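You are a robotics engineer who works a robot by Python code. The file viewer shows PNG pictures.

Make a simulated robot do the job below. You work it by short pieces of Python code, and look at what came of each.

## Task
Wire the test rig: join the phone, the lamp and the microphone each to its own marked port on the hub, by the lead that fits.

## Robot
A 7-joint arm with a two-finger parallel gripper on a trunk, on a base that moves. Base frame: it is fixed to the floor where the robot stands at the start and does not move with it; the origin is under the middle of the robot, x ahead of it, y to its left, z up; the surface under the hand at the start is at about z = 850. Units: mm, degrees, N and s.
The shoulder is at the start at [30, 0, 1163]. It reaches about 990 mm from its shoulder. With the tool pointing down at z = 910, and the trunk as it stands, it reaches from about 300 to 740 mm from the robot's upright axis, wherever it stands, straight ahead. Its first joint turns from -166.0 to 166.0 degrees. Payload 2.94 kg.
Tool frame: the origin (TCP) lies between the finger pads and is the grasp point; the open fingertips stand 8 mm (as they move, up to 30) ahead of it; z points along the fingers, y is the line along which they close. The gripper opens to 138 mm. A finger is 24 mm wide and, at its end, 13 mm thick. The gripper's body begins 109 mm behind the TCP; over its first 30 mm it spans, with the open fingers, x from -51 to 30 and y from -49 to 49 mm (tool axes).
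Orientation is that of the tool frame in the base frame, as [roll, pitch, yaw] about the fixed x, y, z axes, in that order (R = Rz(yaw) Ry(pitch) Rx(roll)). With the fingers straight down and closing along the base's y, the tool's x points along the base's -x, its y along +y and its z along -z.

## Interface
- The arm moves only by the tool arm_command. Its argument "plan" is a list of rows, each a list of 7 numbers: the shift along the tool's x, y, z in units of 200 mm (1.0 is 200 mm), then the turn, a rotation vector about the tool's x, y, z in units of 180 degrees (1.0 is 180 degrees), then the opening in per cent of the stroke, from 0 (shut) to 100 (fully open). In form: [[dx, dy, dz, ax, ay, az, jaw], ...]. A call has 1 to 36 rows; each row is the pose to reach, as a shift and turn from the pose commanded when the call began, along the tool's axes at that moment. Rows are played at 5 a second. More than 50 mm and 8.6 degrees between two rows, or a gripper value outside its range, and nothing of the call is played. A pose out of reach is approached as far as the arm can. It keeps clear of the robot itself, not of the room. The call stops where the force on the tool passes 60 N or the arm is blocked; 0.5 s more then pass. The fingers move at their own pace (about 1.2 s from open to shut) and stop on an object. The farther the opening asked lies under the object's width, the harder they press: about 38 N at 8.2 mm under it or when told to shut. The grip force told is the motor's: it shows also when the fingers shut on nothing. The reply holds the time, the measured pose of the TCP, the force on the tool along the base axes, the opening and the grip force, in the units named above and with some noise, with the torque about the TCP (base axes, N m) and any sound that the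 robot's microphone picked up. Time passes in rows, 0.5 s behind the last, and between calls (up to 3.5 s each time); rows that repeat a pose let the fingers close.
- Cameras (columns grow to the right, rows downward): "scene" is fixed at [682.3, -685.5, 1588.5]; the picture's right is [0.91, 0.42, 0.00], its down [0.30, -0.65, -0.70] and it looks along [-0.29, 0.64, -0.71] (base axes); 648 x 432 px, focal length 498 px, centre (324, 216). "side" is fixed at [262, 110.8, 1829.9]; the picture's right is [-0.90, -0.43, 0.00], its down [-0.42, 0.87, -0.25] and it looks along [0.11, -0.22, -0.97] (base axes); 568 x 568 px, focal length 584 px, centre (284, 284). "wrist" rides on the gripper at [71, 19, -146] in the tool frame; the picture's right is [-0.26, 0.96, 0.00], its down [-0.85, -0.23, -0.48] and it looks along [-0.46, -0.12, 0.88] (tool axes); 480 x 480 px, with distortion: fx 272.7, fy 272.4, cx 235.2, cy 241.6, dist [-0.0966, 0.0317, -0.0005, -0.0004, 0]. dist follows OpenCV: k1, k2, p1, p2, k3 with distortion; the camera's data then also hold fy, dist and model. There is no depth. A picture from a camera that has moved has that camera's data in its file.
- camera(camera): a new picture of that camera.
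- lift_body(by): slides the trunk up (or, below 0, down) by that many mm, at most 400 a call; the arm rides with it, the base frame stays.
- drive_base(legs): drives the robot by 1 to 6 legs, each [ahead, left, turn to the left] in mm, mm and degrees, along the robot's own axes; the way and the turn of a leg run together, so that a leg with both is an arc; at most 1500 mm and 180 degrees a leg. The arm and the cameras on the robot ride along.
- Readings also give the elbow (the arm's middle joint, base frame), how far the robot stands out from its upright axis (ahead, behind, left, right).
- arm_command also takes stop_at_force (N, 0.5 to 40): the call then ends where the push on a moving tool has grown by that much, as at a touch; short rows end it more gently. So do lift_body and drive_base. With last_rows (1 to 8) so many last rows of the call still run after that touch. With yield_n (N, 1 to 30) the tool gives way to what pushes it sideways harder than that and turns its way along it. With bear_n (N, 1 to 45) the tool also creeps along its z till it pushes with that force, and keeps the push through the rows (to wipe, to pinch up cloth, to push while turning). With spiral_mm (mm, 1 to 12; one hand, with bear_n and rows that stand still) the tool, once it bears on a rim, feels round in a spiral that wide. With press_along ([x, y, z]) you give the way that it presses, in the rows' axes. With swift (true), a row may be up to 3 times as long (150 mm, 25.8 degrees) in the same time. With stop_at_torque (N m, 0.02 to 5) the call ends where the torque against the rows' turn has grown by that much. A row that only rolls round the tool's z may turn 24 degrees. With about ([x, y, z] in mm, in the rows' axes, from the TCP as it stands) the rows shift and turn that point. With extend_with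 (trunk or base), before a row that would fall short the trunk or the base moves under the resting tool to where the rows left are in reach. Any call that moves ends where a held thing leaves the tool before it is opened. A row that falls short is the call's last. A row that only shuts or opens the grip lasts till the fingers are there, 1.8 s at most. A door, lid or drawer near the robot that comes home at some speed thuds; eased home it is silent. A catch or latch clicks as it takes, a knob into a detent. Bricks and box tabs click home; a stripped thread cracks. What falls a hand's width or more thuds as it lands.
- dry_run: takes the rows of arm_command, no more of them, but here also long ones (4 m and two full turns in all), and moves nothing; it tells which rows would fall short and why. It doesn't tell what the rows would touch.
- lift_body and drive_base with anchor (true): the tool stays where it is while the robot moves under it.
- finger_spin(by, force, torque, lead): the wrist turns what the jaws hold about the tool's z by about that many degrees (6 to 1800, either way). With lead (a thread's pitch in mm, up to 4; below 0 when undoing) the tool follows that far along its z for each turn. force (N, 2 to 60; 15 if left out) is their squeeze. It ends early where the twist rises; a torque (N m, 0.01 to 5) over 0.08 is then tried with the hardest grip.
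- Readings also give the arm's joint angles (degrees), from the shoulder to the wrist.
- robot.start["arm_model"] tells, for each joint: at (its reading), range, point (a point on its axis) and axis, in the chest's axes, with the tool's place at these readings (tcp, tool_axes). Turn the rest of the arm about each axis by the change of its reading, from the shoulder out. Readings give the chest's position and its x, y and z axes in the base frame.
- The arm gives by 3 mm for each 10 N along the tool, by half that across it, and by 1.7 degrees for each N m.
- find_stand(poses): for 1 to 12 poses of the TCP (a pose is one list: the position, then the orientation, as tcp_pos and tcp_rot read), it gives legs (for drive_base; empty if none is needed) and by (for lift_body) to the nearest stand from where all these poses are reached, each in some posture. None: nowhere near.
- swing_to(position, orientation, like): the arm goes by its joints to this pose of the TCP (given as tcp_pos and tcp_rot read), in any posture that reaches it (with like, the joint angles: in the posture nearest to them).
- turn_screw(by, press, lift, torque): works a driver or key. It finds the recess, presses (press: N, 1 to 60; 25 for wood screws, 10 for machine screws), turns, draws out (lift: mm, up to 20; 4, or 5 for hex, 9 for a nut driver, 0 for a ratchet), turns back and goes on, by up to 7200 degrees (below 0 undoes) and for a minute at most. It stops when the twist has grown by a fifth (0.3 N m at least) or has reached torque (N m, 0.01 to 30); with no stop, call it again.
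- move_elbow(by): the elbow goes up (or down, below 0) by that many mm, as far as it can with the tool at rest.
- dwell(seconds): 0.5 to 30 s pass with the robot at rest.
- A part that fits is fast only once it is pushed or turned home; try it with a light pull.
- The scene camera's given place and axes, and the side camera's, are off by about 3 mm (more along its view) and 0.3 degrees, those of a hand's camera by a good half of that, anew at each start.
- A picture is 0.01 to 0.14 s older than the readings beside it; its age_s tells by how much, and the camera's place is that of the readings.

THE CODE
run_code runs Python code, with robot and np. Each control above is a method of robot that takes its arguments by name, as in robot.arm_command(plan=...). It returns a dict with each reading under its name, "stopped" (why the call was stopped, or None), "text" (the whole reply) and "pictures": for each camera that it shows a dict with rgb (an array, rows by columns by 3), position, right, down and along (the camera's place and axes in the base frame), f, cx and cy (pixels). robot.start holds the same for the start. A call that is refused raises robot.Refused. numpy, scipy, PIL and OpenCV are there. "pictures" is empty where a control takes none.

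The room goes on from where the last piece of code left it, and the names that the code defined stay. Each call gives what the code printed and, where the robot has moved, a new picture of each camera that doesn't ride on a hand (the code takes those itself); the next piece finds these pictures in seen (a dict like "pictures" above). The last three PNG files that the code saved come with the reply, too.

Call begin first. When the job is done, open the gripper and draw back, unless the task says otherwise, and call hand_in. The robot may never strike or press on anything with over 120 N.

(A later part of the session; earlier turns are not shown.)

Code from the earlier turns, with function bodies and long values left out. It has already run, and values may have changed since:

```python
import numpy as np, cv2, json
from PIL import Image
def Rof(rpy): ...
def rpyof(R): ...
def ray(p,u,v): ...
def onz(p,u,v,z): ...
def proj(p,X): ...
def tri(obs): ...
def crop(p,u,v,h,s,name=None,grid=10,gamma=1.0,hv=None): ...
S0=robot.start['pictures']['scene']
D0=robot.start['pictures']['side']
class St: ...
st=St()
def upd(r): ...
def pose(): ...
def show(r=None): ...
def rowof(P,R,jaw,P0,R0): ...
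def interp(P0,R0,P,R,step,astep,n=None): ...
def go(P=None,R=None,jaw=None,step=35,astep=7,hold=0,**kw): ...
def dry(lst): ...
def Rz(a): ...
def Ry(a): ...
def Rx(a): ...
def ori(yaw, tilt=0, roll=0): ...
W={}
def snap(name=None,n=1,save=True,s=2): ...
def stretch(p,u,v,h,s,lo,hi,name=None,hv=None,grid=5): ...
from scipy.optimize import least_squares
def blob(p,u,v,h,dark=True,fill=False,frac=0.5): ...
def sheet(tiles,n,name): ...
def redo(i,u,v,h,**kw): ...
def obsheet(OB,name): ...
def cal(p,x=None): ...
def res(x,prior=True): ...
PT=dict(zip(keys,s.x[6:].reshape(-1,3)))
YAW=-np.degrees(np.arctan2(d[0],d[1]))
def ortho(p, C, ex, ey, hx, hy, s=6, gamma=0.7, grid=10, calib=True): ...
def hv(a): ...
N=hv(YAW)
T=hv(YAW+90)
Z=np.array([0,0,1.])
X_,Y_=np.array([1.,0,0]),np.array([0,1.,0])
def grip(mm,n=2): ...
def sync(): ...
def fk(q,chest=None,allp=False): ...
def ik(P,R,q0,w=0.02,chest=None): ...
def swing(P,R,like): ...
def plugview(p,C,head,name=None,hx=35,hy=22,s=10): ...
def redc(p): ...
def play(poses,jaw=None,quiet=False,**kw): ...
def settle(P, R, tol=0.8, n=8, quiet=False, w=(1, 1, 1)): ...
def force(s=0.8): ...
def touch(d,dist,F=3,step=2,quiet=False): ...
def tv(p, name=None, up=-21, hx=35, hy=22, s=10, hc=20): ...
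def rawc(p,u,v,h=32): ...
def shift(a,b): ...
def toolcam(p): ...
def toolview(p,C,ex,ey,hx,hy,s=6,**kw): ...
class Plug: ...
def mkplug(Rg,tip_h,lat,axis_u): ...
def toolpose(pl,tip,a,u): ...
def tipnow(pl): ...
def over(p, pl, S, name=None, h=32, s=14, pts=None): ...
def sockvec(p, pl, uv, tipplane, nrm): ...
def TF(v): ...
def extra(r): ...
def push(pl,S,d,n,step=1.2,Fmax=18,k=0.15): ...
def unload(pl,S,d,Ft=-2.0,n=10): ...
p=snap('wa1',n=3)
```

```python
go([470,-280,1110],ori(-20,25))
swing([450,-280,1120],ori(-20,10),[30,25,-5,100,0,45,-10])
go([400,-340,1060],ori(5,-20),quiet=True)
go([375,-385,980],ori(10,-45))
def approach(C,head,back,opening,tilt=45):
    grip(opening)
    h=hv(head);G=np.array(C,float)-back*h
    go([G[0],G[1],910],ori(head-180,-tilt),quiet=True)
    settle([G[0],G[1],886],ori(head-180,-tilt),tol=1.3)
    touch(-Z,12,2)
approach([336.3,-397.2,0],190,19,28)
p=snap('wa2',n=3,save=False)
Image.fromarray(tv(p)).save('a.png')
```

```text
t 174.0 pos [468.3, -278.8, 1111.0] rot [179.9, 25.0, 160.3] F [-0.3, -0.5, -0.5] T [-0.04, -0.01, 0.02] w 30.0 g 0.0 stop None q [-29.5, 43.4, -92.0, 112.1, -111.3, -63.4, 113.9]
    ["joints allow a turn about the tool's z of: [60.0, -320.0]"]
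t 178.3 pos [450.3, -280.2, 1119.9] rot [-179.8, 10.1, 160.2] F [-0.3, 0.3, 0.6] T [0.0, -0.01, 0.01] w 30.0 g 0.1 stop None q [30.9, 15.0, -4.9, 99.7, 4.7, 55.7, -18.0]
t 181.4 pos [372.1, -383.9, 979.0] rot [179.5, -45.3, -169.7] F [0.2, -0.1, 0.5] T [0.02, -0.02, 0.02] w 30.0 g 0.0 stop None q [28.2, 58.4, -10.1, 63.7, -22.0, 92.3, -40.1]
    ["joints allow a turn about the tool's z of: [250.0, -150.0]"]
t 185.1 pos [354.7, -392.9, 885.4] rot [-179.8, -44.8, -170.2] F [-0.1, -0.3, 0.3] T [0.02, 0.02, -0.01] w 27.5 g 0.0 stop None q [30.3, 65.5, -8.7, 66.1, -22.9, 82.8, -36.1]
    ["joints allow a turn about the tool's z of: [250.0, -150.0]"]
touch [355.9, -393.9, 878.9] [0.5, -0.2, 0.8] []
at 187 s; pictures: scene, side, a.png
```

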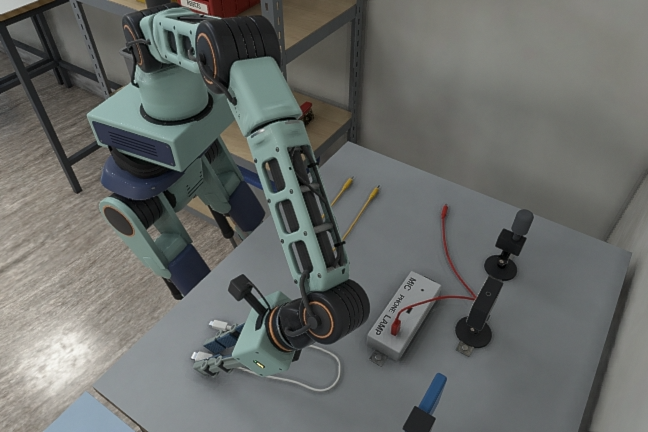

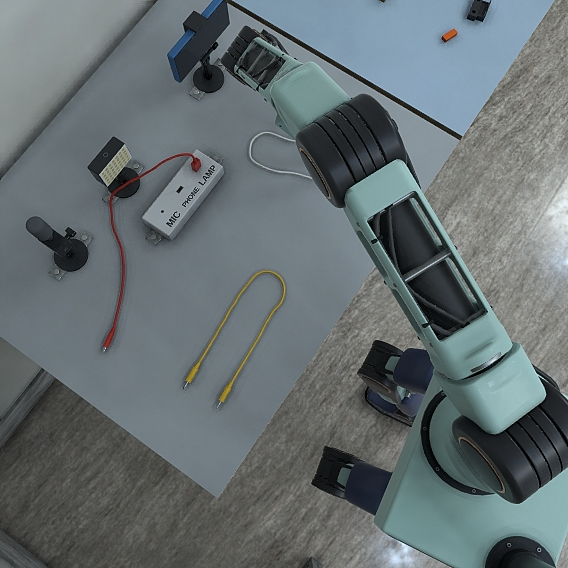

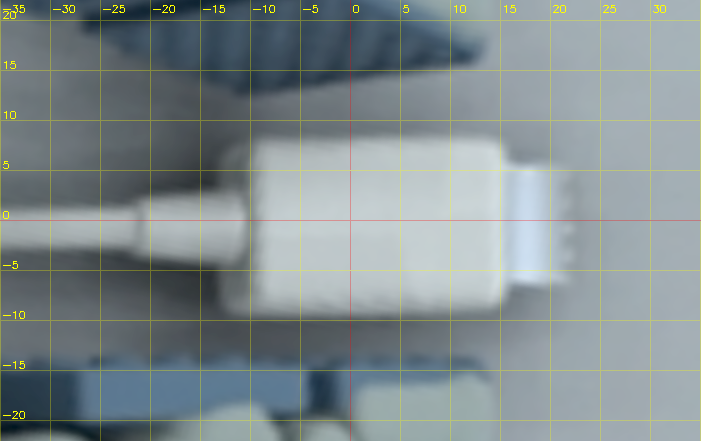

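```python
i0=plugview(p,[336.2,-397.3,858],190)
go(st.P+Z*5,quiet=True)
go(st.P+hv(190)*4.2,hold=1,quiet=True)
touch(-Z,10,2)
p=snap('wa3',n=3,save=False)
sheet([i0,tv(p)],1,'a.png')
```

```text
touch [353.0, -392.4, 880.0] [-0.9, -0.8, 1.2] []
at 189 s; pictures: scene, side, a.png
```

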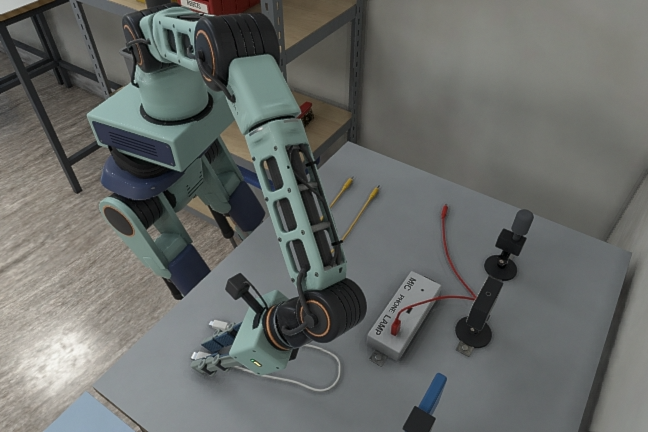

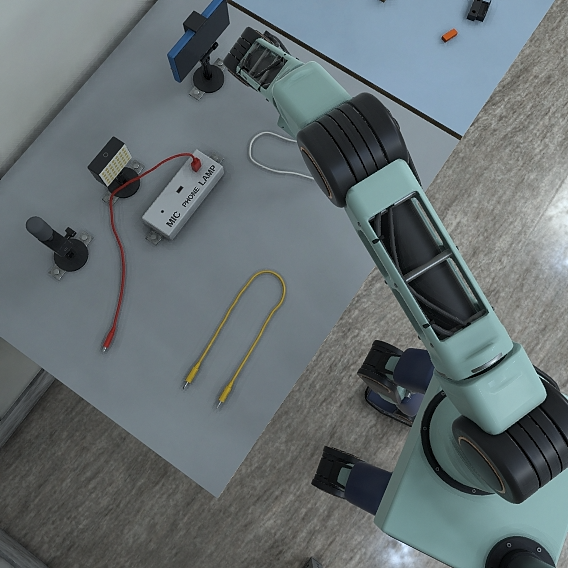

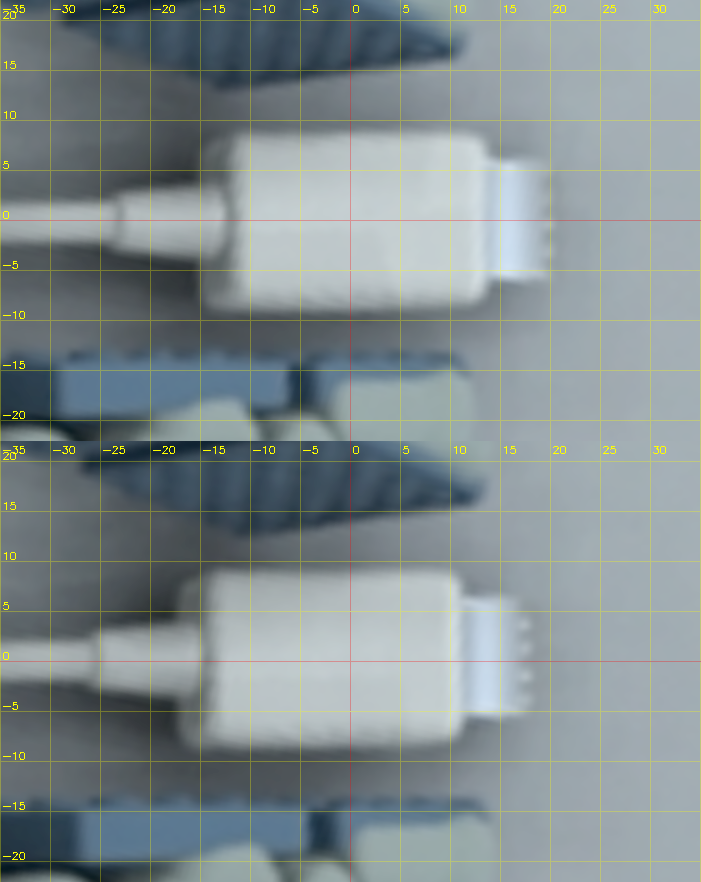

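```python
grip(18);grip(0,3);show()
p=snap('wa4',n=3,save=False);Pg,Rg=pose()
go(st.P+[0,0,25],step=8,hold=1,quiet=True)
q=snap('wa5',n=3,save=False)
sheet([tv(p),tv(q,up=-22.75)],1,'a.png')
go([400,-370,945],ori(6,-20),step=20,astep=5,quiet=True)
go([460,-280,960],ori(0,15),step=20,astep=5,quiet=True)
go([535,-185,955],ori(YAW,45),step=20,astep=5,hold=2)
p=snap('wa6',n=2)
```

```text
t 191.7 pos [353.0, -392.4, 880.1] rot [-179.8, -44.8, -170.2] F [0.1, 0.5, 0.6] T [0.01, 0.01, 0.05] w 17.0 g 38.0 stop None q [30.3, 66.0, -8.8, 66.2, -22.9, 82.2, -35.9]
    ['mean force: [-0.06, 0.09, 0.13]', "joints allow a turn about the tool's z of: [250.0, -150.0]"]
t 198.4 pos [536.3, -183.5, 953.4] rot [-179.6, 45.1, 171.4] F [0.9, 0.3, 0.6] T [0.0, 0.0, -0.03] w 17.0 g 37.8 stop None q [65.6, 37.8, 45.3, 131.9, 16.2, -24.2, -45.6]
    ['mean force: [0.17, 0.41, -0.04]', "joints allow a turn about the tool's z of: [310.0, -280.0]"]
at 198 s; pictures: scene, side, a.png, wa6.png
```

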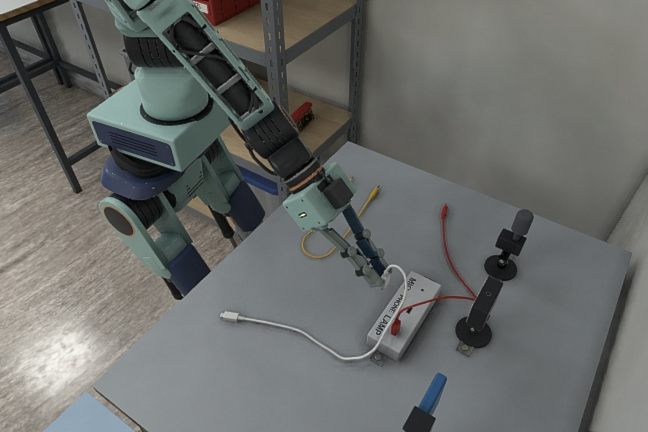

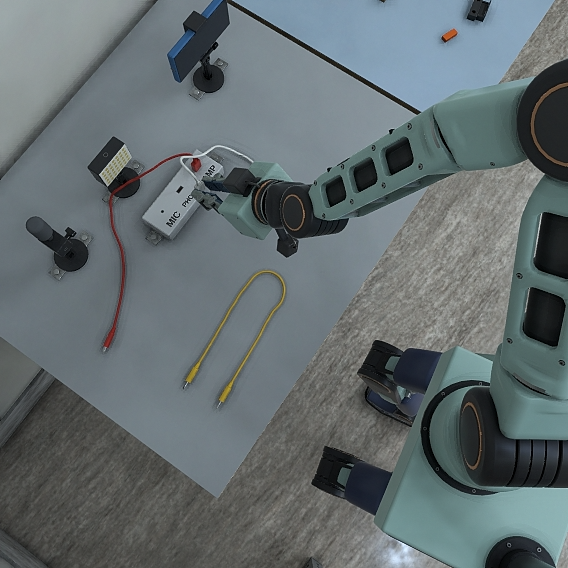

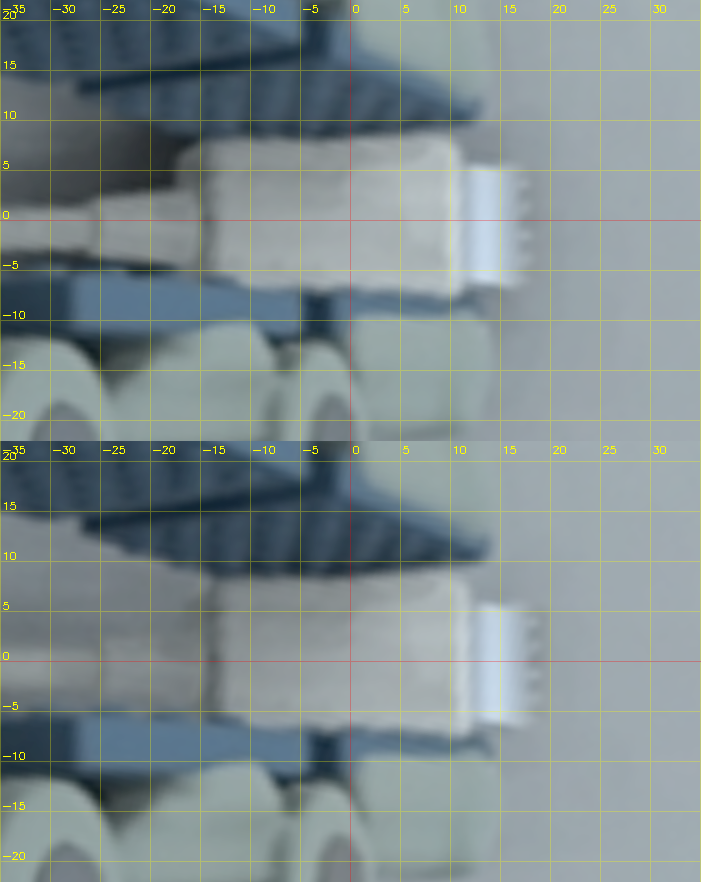

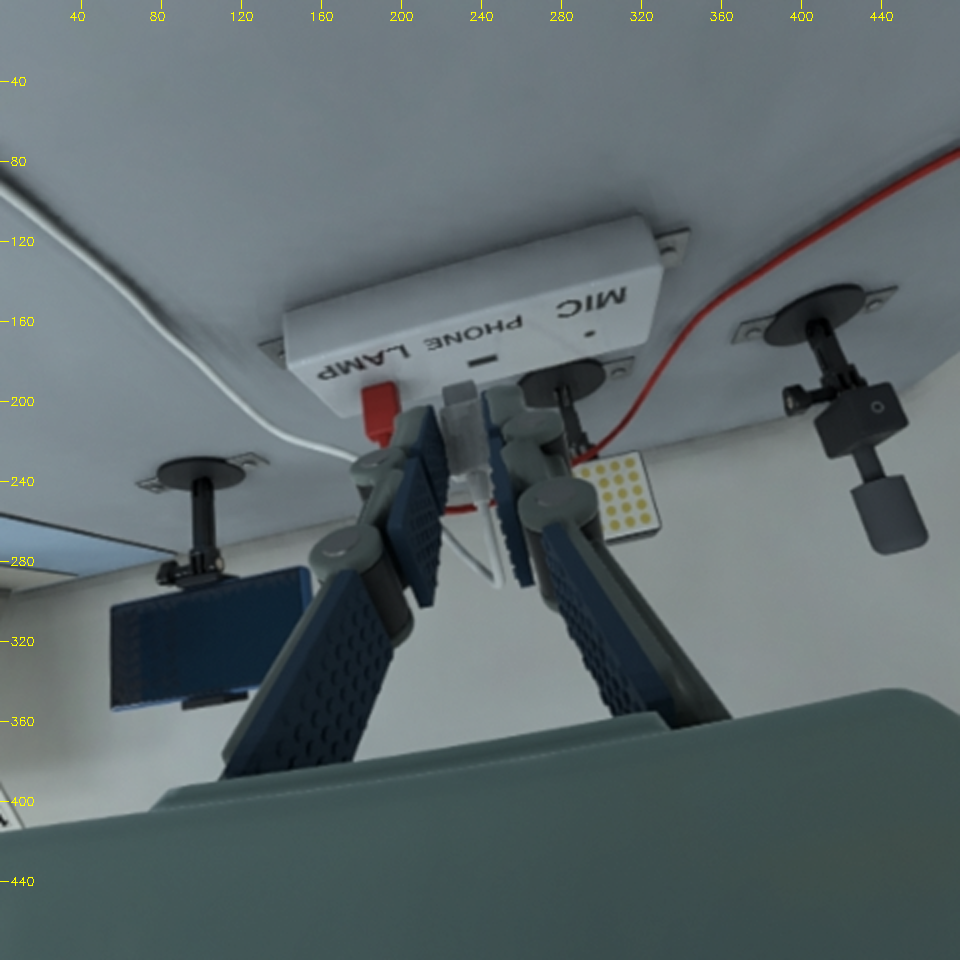

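```python
pl=mkplug(Rg,38.9,-0.4,-25);S=PT['hp']
P,R=toolpose(pl,S+Z*25-N*0.7,-Z,-N);go(P,R,step=12,quiet=True)
P,R=toolpose(pl,S+Z*6-N*0.7,-Z,-N);settle(P,R,tol=1.5)
p=snap('wa7',n=3,save=False);over(p,pl,S,'a.png')
c,_=blob(p,*proj(cal(p),S),14,frac=.7);print(c)
for hgt in (5,6,7): print(hgt,TF(sockvec(p,pl,c,hgt,Z)))
print(TF(tipnow(pl)-S))
```

```text
t 202.6 pos [585.0, -184.6, 925.4] rot [180.0, 45.4, 171.0] F [0.3, -0.2, 0.0] T [-0.01, -0.01, 0.01] w 17.0 g 37.6 stop None q [57.2, 44.7, 39.9, 123.3, 17.5, -24.7, -46.9]
    ["joints allow a turn about the tool's z of: [310.0, -290.0]"]
[229.23 184.91]
5 [-2.76  1.49 -5.01]
6 [-0.94  1.29 -6.  ]
7 [ 0.88  1.09 -7.  ]
[ 0.02 -0.52  6.08]
at 203 s; pictures: scene, side, a.png
```

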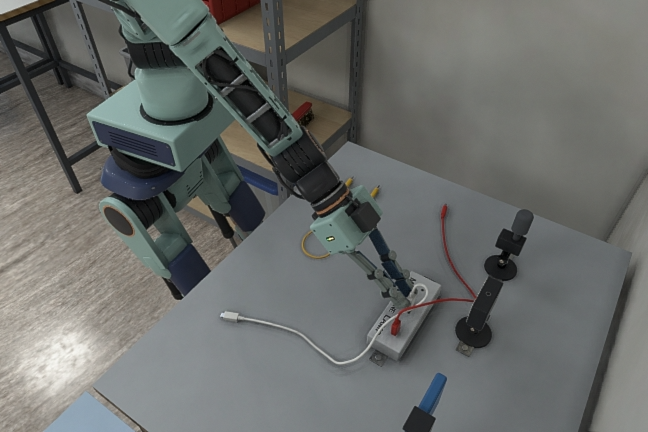

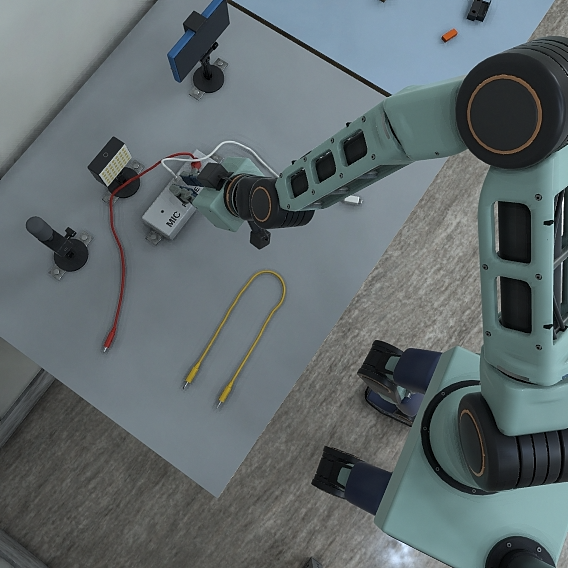

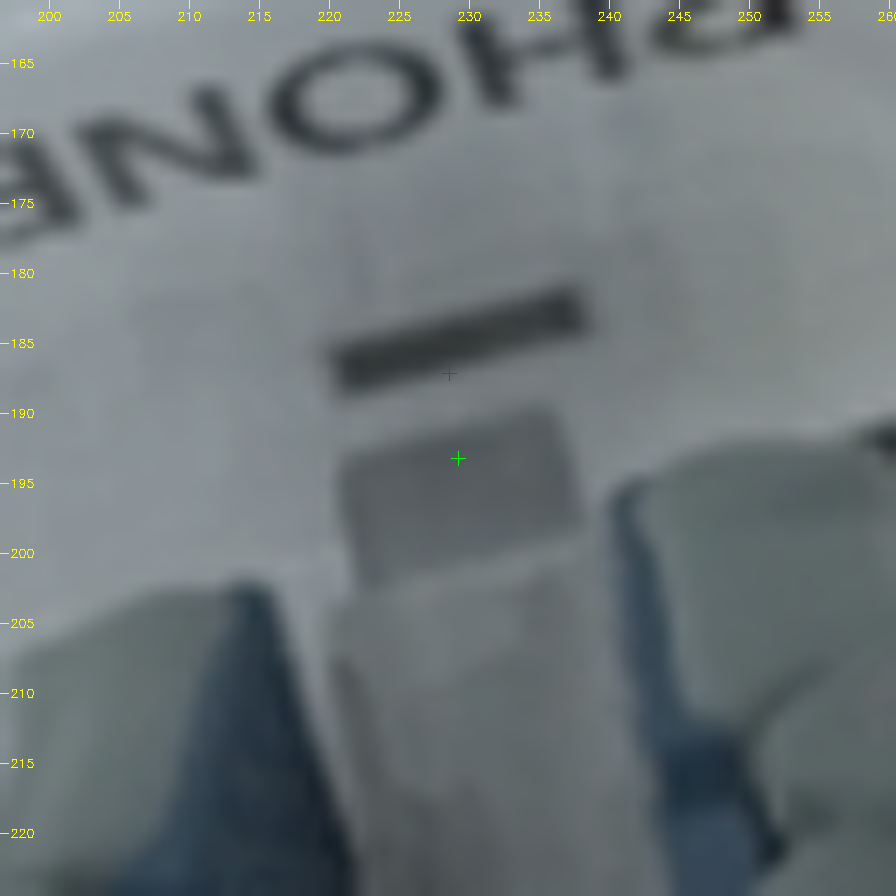

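```python
go(st.P+T*1.1-N*0.4-Z*2,hold=1,quiet=True)
p=snap('wa8',n=3,save=False);i1=over(p,pl,S,s=9)
touch(-Z,12,3,step=1.5)
print(TF(force()),TF(tipnow(pl)-S))
p=snap('wa9',n=3,save=False);i2=over(p,pl,S,s=9)
sheet([i1,i2],2,'a.png')
```

```text
touch [585.0, -183.9, 917.0] [0.6, -1.3, 0.0] []
[ 0.42 -0.26  0.35] [-0.03  0.05 -2.28]
at 206 s; pictures: scene, side, a.png
```

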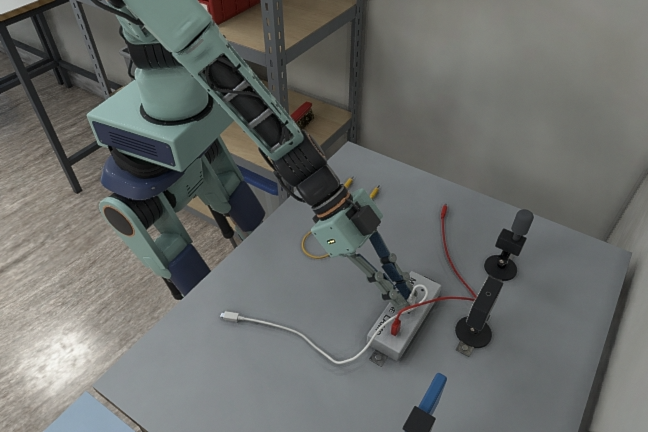

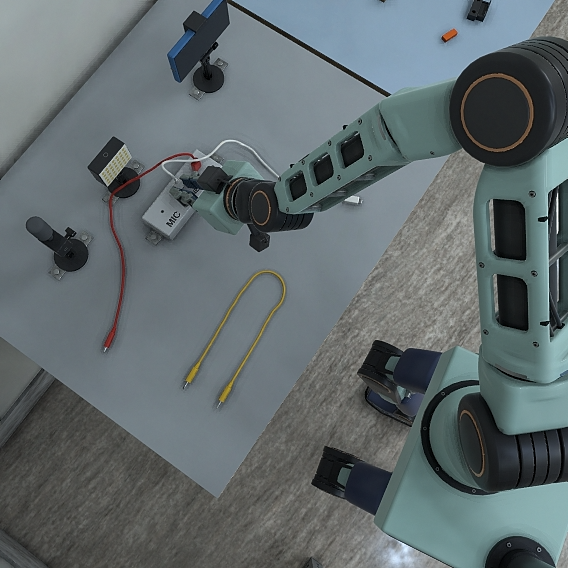

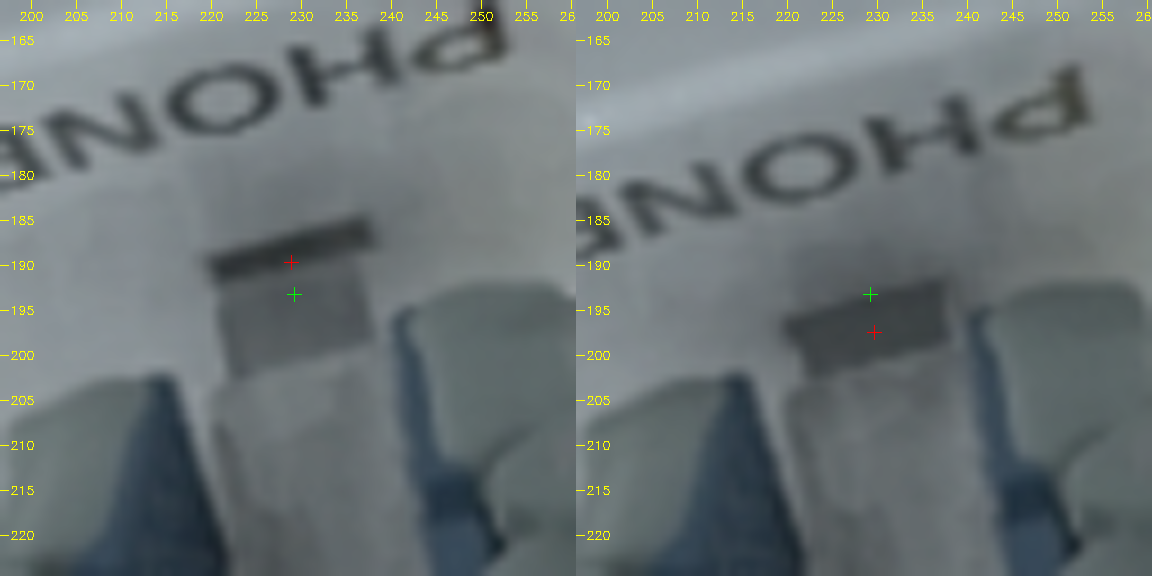

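```python
push(pl,S,-Z,10,Fmax=13)
p=snap('wa10',n=3,save=False);over(p,pl,S,'a.png')
```

```text
depth 2.3 off [-0.01  0.25 -2.29] F [-0.04 -0.41  2.06] w 17.0 []
depth 2.4 off [-0.07  0.12 -2.39] F [1.84 0.71 4.27] w 17.0 []
depth 2.5 off [-0.04  0.25 -2.55] F [ 1.04 -1.28  6.  ] w 17.0 []
depth 2.6 off [-0.62  0.76 -2.65] F [-0.39 -0.83  6.67] w 17.0 []
depth 3.0 off [-0.63  0.84 -3.05] F [-0.51 -0.05  7.91] w 17.0 []
depth 4.7 off [-1.01  1.1  -4.7 ] F [-1.01 -0.18  9.34] w 17.0 []
depth 6.7 off [-0.28  0.41 -6.7 ] F [1.17 0.76 8.3 ] w 17.0 []
depth 7.8 off [-0.4  -0.56 -7.76] F [1.78 0.21 7.71] w 17.0 ['heard: snap']
depth 7.5 off [ 0.64  0.49 -7.55] F [0.88 0.99 7.81] w 17.0 []
depth 9.4 off [-0.55 -0.11 -9.4 ] F [ 0.04 -0.79  8.27] w 17.0 []
at 217 s; pictures: scene, side, a.png
```

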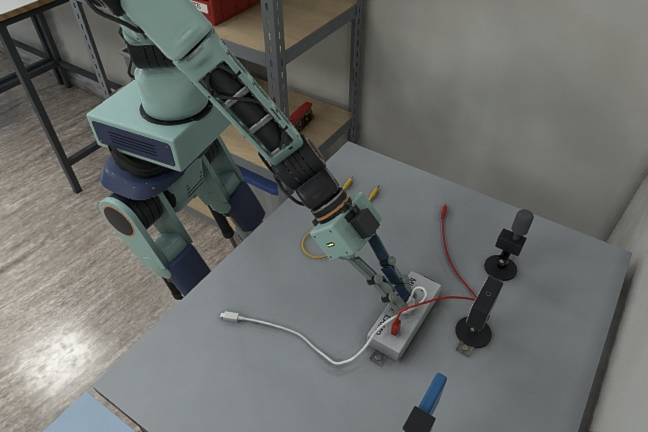

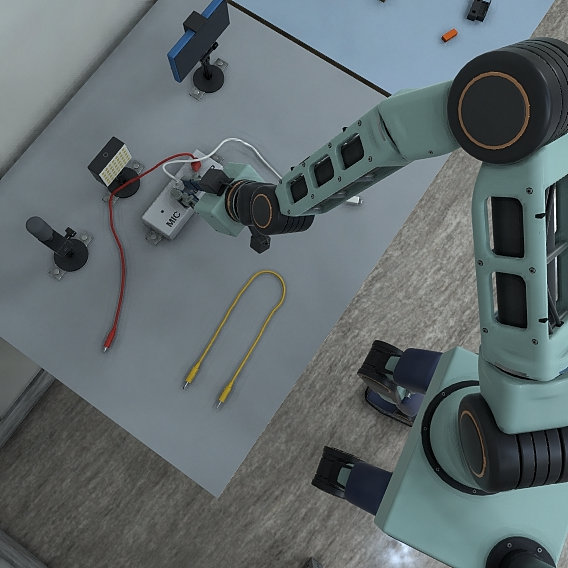

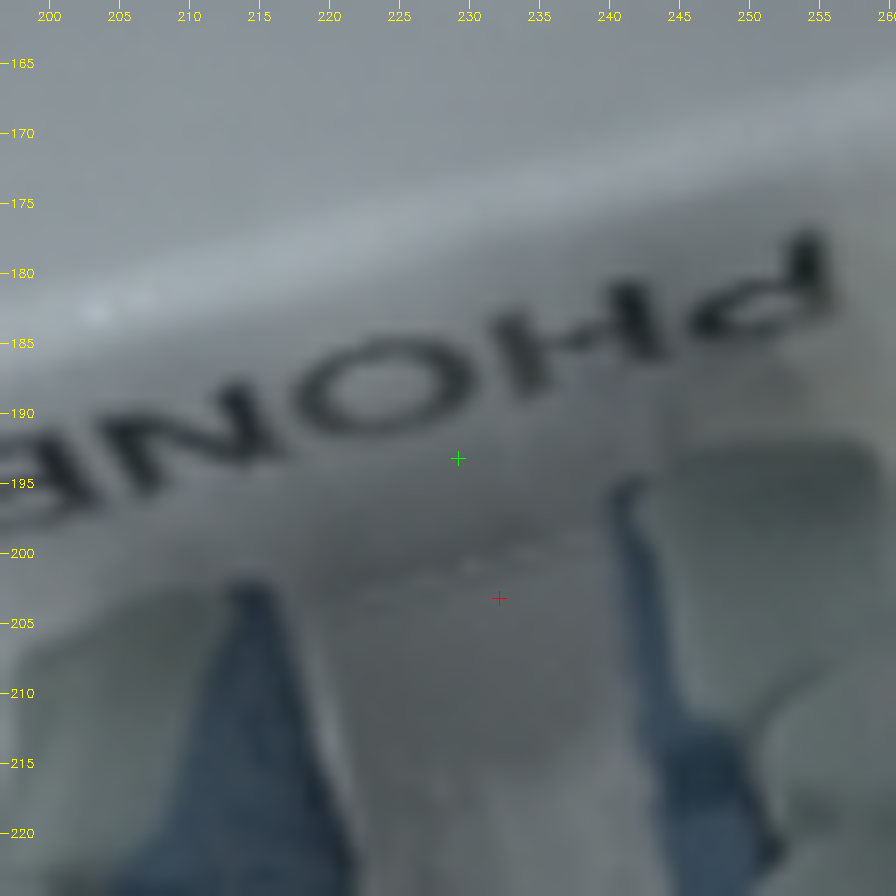

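```python
push(pl,S,-Z,5,step=.9,Fmax=12.5)
unload(pl,S,-Z)
grip(27);show()
go(st.P-st.R[:,2]*15,step=5,quiet=True)
go(st.P-st.R[:,2]*30,step=12,hold=1)
p=snap('wa11',n=3)
crop(p,240,225,60,8,'a.png',10,.7)
```

```text
depth 9.4 off [-0.6  -0.09 -9.45] F [-1.6  -0.21 10.01] w 17.0 []
depth 9.5 off [-0.58 -0.12 -9.46] F [-0.73 -0.8  11.63] w 17.0 []
depth 9.5 off [-0.58 -0.12 -9.46] F [-0.75 -1.08 11.44] w 17.0 []
FELL SHORT
t 221.1 pos [583.9, -183.8, 909.5] rot [-179.8, 46.3, 171.3] F [-1.4, -0.7, 16.0] T [-0.04, -0.31, -0.02] w 17.0 g 37.4 stop None q [57.0, 48.0, 39.6, 123.2, 15.0, -28.0, -46.4]
    ['mean force: [-1.35, -0.88, 15.5]', "joints allow a turn about the tool's z of: [310.0, -280.0]"]
depth 9.4 off [-0.59  0.08 -9.42] F [-1.2  -1.08 15.5 ] w 17.0 []
  back: depth 9.5 F [ 1.16 -0.15 11.61] []
  back: depth 9.5 F [ 0.47 -1.26  5.68] []
  back: depth 9.5 F [ 0.03 -0.26  4.26] []
  back: depth 9.5 F [ 0.15 -0.05  2.58] []
  back: depth 9.5 F [ 0.29 -0.19  3.  ] []
  back: depth 9.5 F [0.51 0.04 0.68] []
FELL SHORT
t 228.8 pos [584.5, -184.1, 910.0] rot [179.9, 45.2, 170.9] F [0.3, 0.3, 1.3] T [0.0, 0.02, 0.0] w 17.0 g 38.5 stop None q [56.4, 47.0, 39.0, 122.7, 16.2, -26.1, -46.6]
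    ['mean force: [0.28, -0.05, 0.38]', "joints allow a turn about the tool's z of: [310.0, -290.0]"]
  back: depth 9.4 F [ 0.28 -0.01  0.38] []
  back: depth 9.5 F [ 2.13  1.33 -2.58] []
t 230.7 pos [585.3, -184.9, 912.0] rot [179.7, 45.1, 171.0] F [-0.2, -0.5, 0.6] T [-0.03, 0.0, -0.01] w 27.1 g 0.0 stop None q [56.7, 46.7, 39.1, 122.8, 16.1, -25.8, -46.5]
    ['mean force: [0.53, 0.46, -0.92]', "joints allow a turn about the tool's z of: [310.0, -290.0]"]
t 233.0 pos [553.2, -177.9, 942.7] rot [179.8, 45.1, 170.9] F [-0.1, -0.5, 0.5] T [0.03, 0.01, -0.01] w 27.1 g 0.2 stop None q [61.2, 39.8, 42.2, 129.3, 15.4, -24.7, -43.8]
    ["joints allow a turn about the tool's z of: [310.0, -280.0]"]
at 233 s; pictures: scene, side, wa11.png, a.png
```

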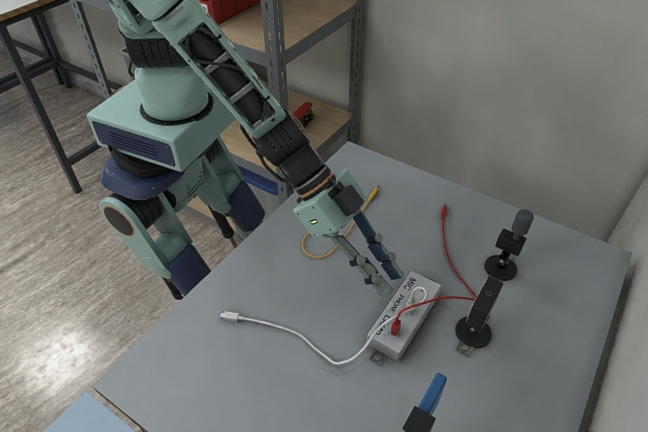

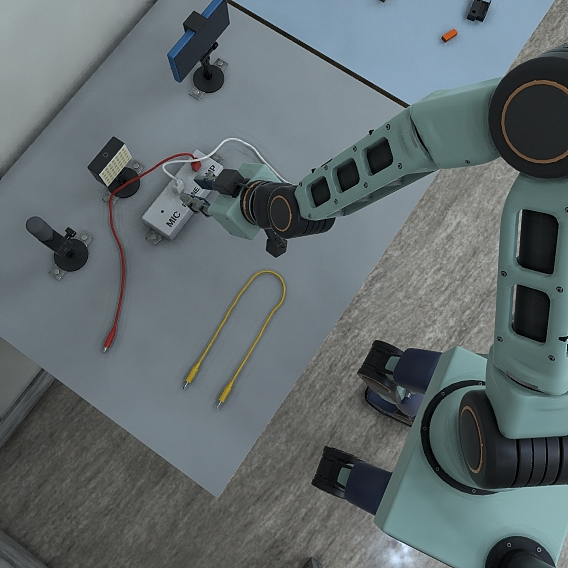

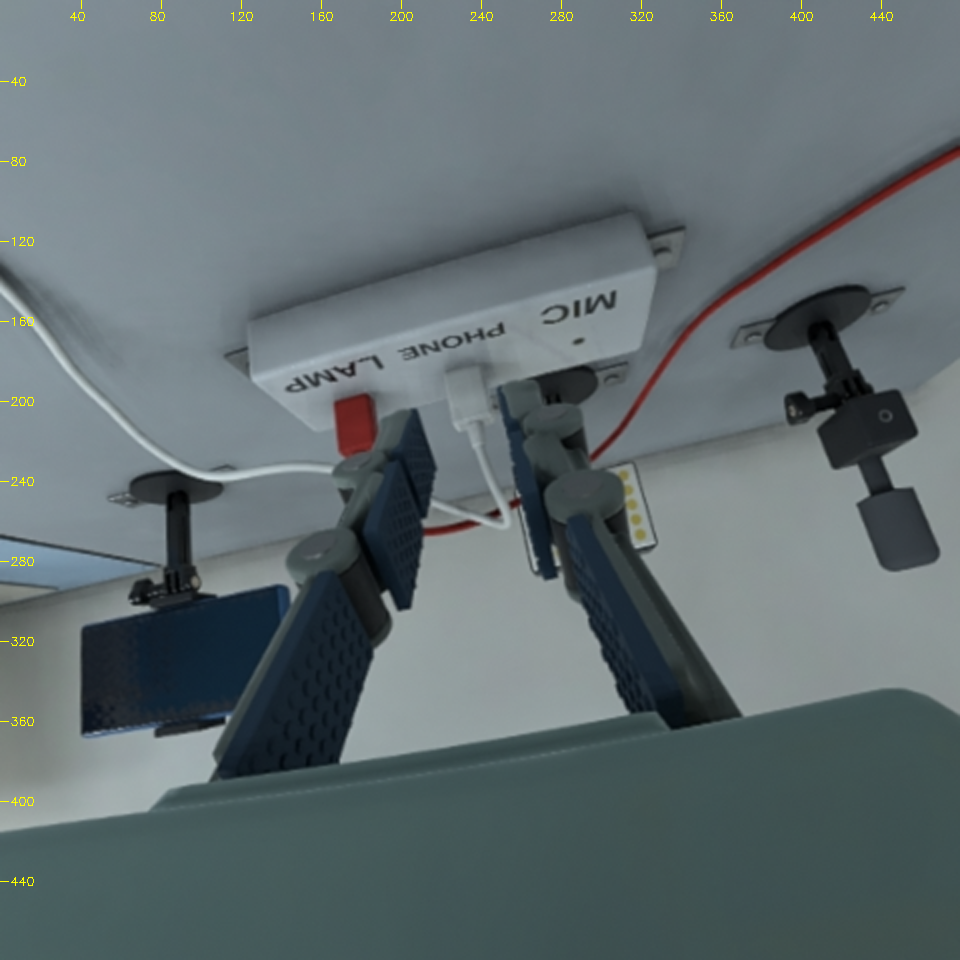

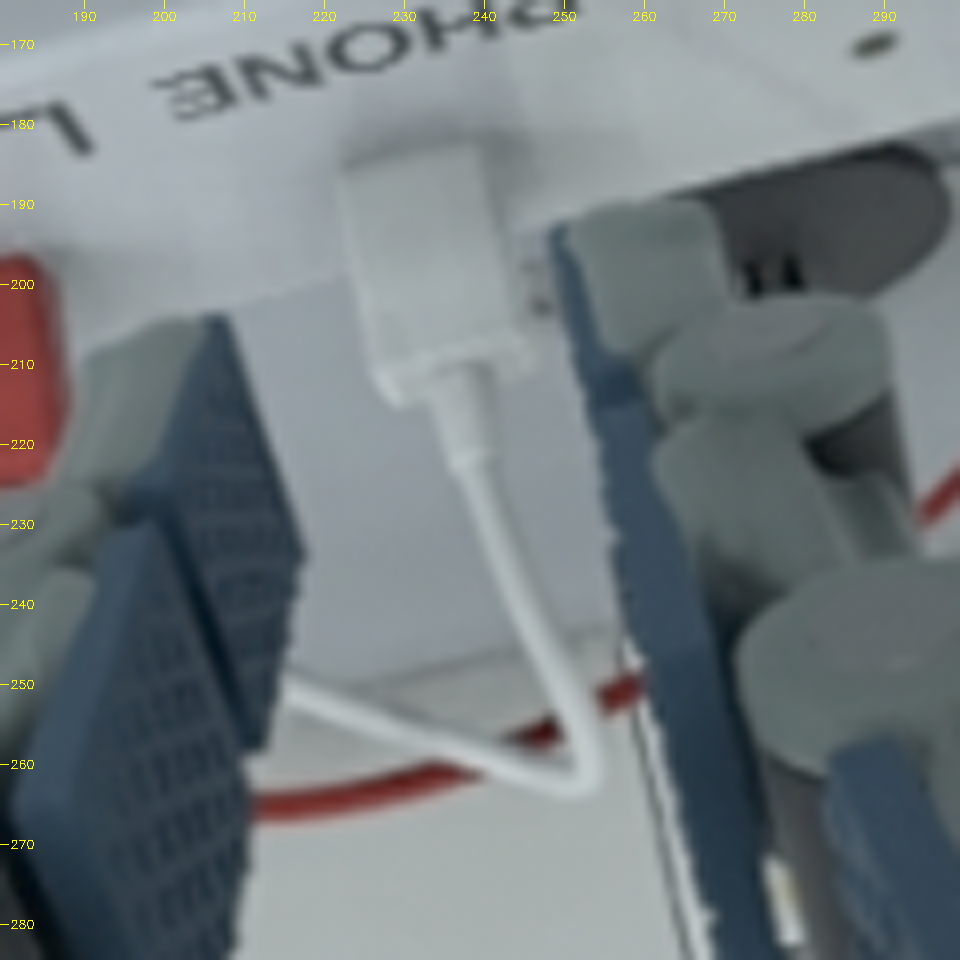

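```python
# refine the two fixed cameras on the known points
def fitfixed(p,obs):
    def f(x):
        q=cal(p,x);return np.concatenate([proj(q,X)-uv for X,uv in obs]+[x[:3]/4*.5,x[3:]/.3*.5])
    s=least_squares(f,np.zeros(6));print(s.x,s.fun[:-6]);return s.x
CS=fitfixed(S0,[(PT['hm'],(421.8,289.6)),(PT['hp'],(408.9,309.8)),(PT['hl'],(395.1,331.2)),(PT['ls'],(487.8,293.3)),([336.2,-397.3,858],(202,357.5)),([575.4,126.3,858],(437,198))])
CD=fitfixed(D0,[(PT['hm'],(162,211)),(PT['hp'],(179.2,189)),(PT['hl'],(196.3,167.3)),(PT['ls'],(105,154.2)),([336.2,-397.3,858],(369.3,158.7)),([575.4,126.3,858],(112,360.5))])
sc=cal(seen['scene'],CS)
Image.fromarray(ortho(sc,[420,-300,854],X_,Y_,120,80,4,grid=20)).save('a.png')
```

```text
[-1.72  0.27  7.7   0.23  0.06 -0.19] [-0.01  0.09 -0.19  0.05 -0.34  0.22 -0.21 -0.22  0.53  0.03  0.23 -0.2 ]
[-0.89 -2.19  0.04  0.07 -0.07 -0.06] [ 0.1   0.01  0.31 -0.02  0.17  0.15  0.72  0.2  -0.47 -0.77 -0.88  0.31]
at 233 s; pictures: a.png
```

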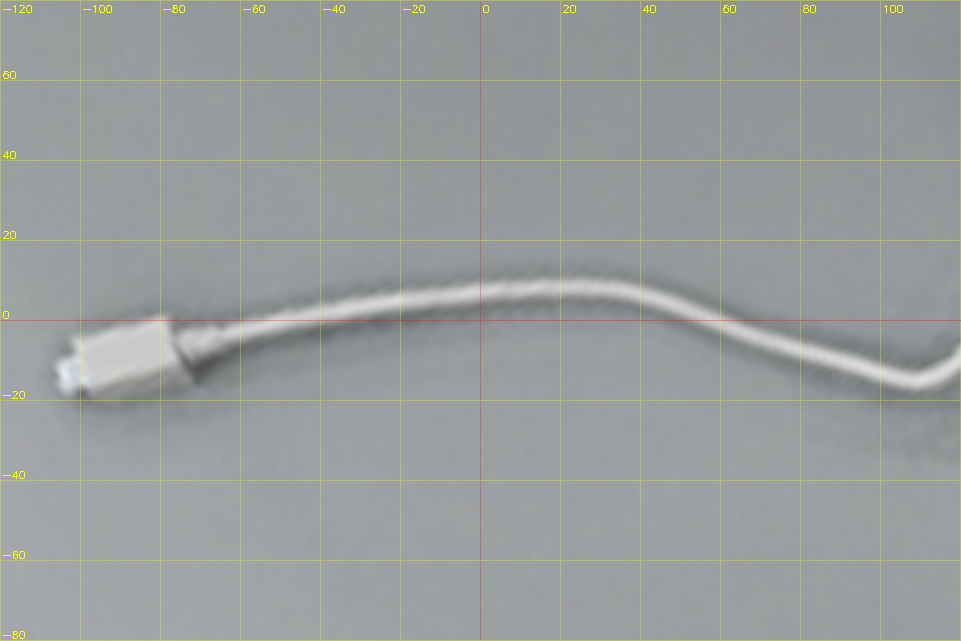

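```python
go([500,-190,1010],ori(YAW,45),quiet=True)
grip(60)
dry([(np.array([400,-290,1000.]),ori(0,45)),(np.array([372,-305,905.]),ori(13,50))])
```

```text
every row is in reach
at 235 s; pictures: scene, side
```

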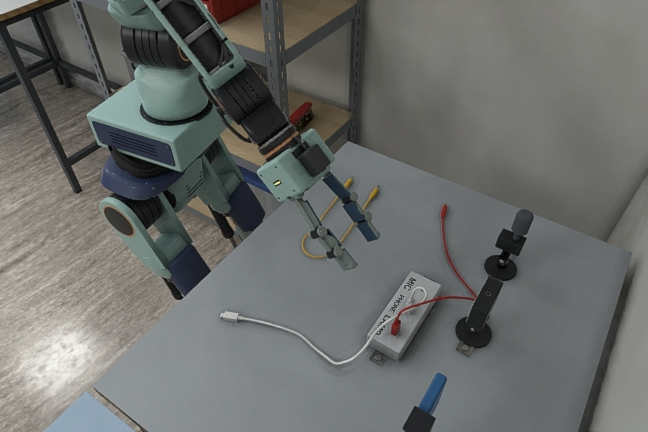

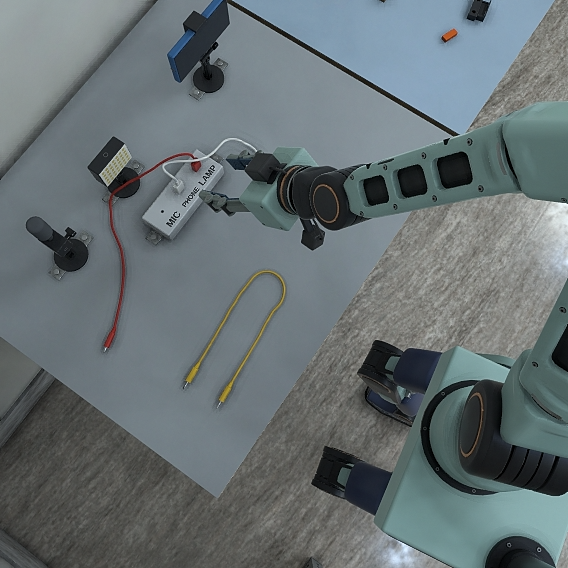

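```python
go([420,-290,1000],ori(0,45),quiet=True)
go([392,-312,905],ori(13,50),hold=3);print(st.r['elbow'])
p=snap('wc0',n=5)
u,v=proj(cal(p),[320,-313,854]);crop(p,u,v,35,14,'a.png',5)
Image.fromarray(ortho(p,[319.3,-312.9,854],-hv(103),Z,20,16,20,grid=2,gamma=1)).save('b.png')
```

```text
t 237.4 pos [393.9, -314.3, 909.8] rot [-179.7, 50.3, -166.7] F [0.3, -0.4, -0.1] T [-0.01, 0.02, -0.03] w 60.0 g 0.1 stop None q [117.1, 69.1, 61.8, 122.0, -24.4, 13.0, -70.0]
    ['mean force: [-0.32, -0.08, -0.5]', "joints allow a turn about the tool's z of: [330.0, -140.0]"]
[-97.4, -319.1, 1279.3]
at 237 s; pictures: scene, side, wc0.png, a.png, b.png
```

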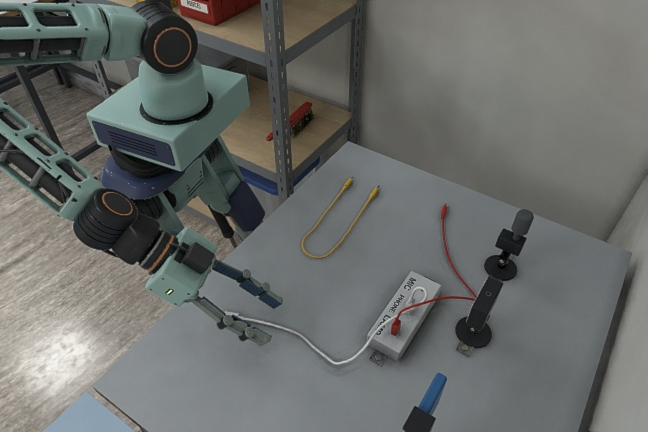

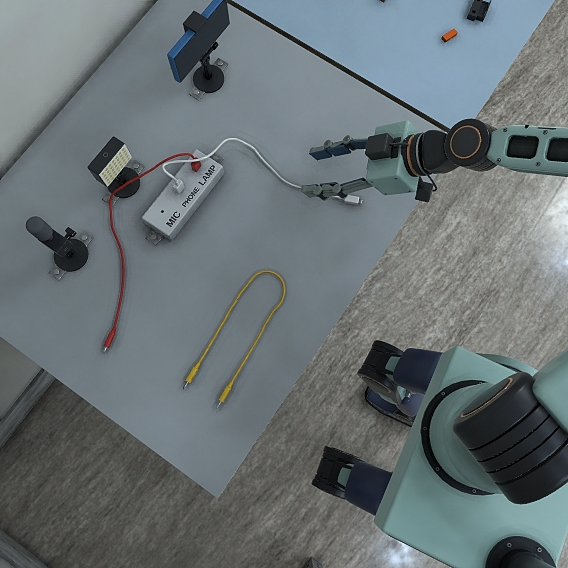

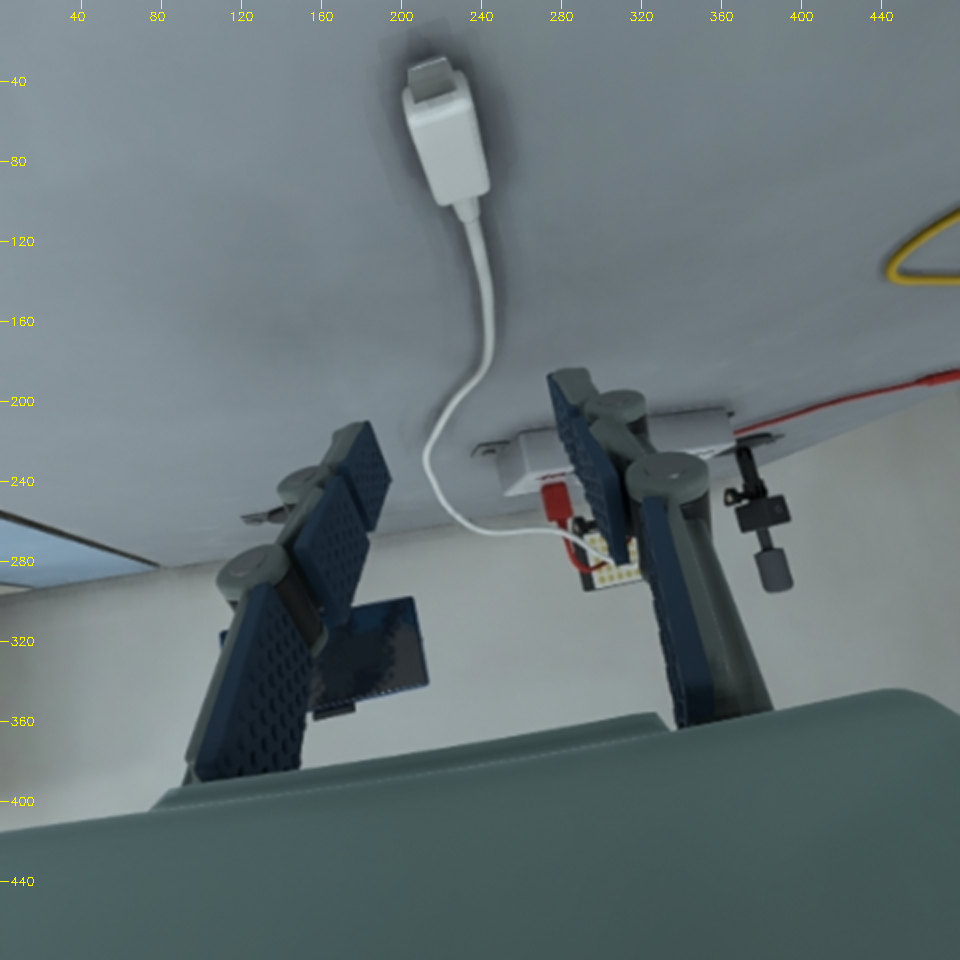

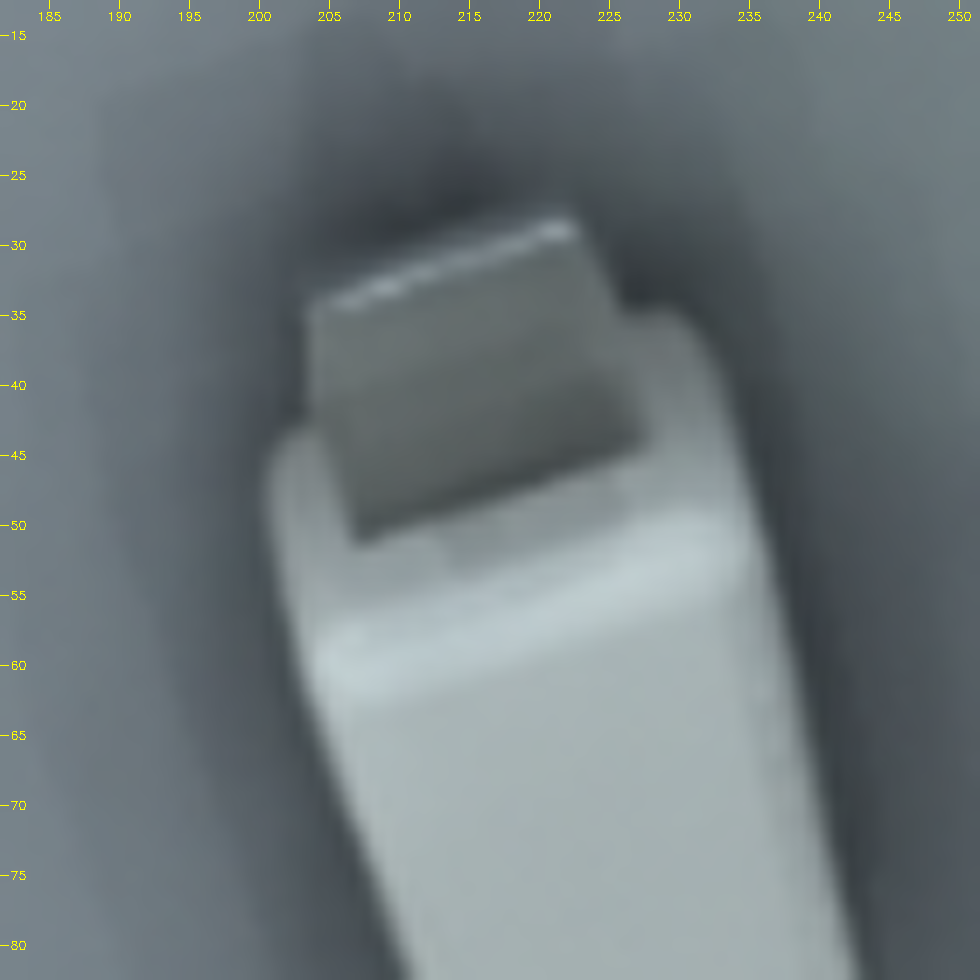

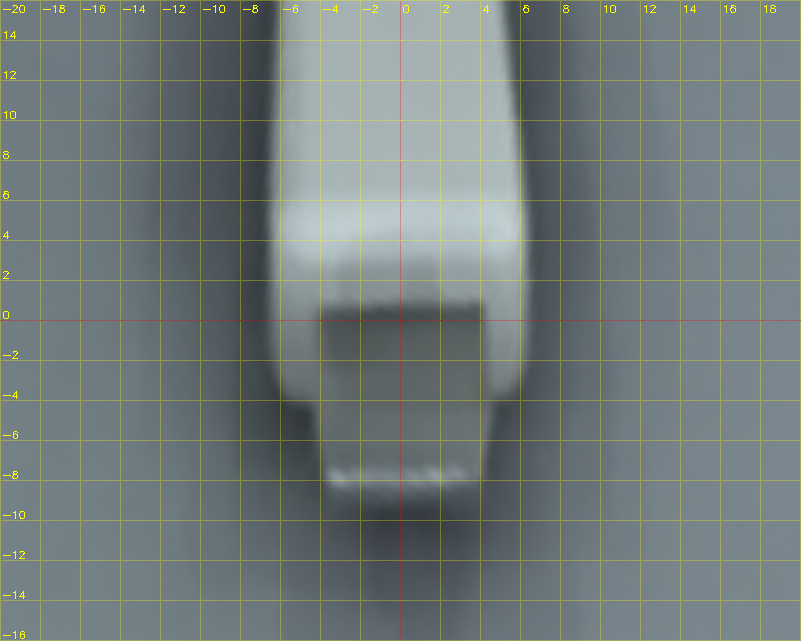

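```python
go([400,-300,1000],ori(5,45),quiet=True)
go([450,-280,1100],ori(-10,25))
swing([450,-280,1120],ori(-10,10),[25,25,-10,100,0,45,-15])
go([400,-300,1060],ori(5,-20),quiet=True)
go([365,-302,980],ori(13,-45),quiet=True)
grip(26)
go([350,-306,912],ori(13.5,-45),hold=2)
p=snap('wc1',n=3,save=False)
sheet([plugview(W[w],[332,-310,859],193.5) for w in ('wc0','wc1')],1,'a.png')
```

```text
t 240.1 pos [450.7, -280.0, 1103.2] rot [179.8, 25.1, 170.1] F [0.2, -0.1, 0.1] T [-0.01, 0.02, 0.02] w 60.0 g 0.2 stop None q [92.3, 16.5, 59.6, 114.3, -5.3, 34.5, -23.0]
    ["joints allow a turn about the tool's z of: [210.0, -200.0]"]
t 242.9 pos [450.8, -279.7, 1120.1] rot [-179.9, 10.1, 170.0] F [0.5, -0.4, -0.4] T [-0.01, -0.02, 0.0] w 60.0 g 0.2 stop None q [30.6, 15.5, -6.3, 98.9, 7.2, 56.8, -30.2]
t 247.6 pos [348.3, -304.9, 910.7] rot [179.7, -45.2, -166.3] F [0.1, 0.3, -0.7] T [0.01, 0.02, -0.06] w 26.0 g 0.0 stop None q [20.6, 55.2, -10.1, 84.1, -20.8, 77.6, -31.3]
    ['mean force: [-0.27, 0.11, -1.11]', "joints allow a turn about the tool's z of: [260.0, -160.0]"]
at 248 s; pictures: scene, side, a.png
```

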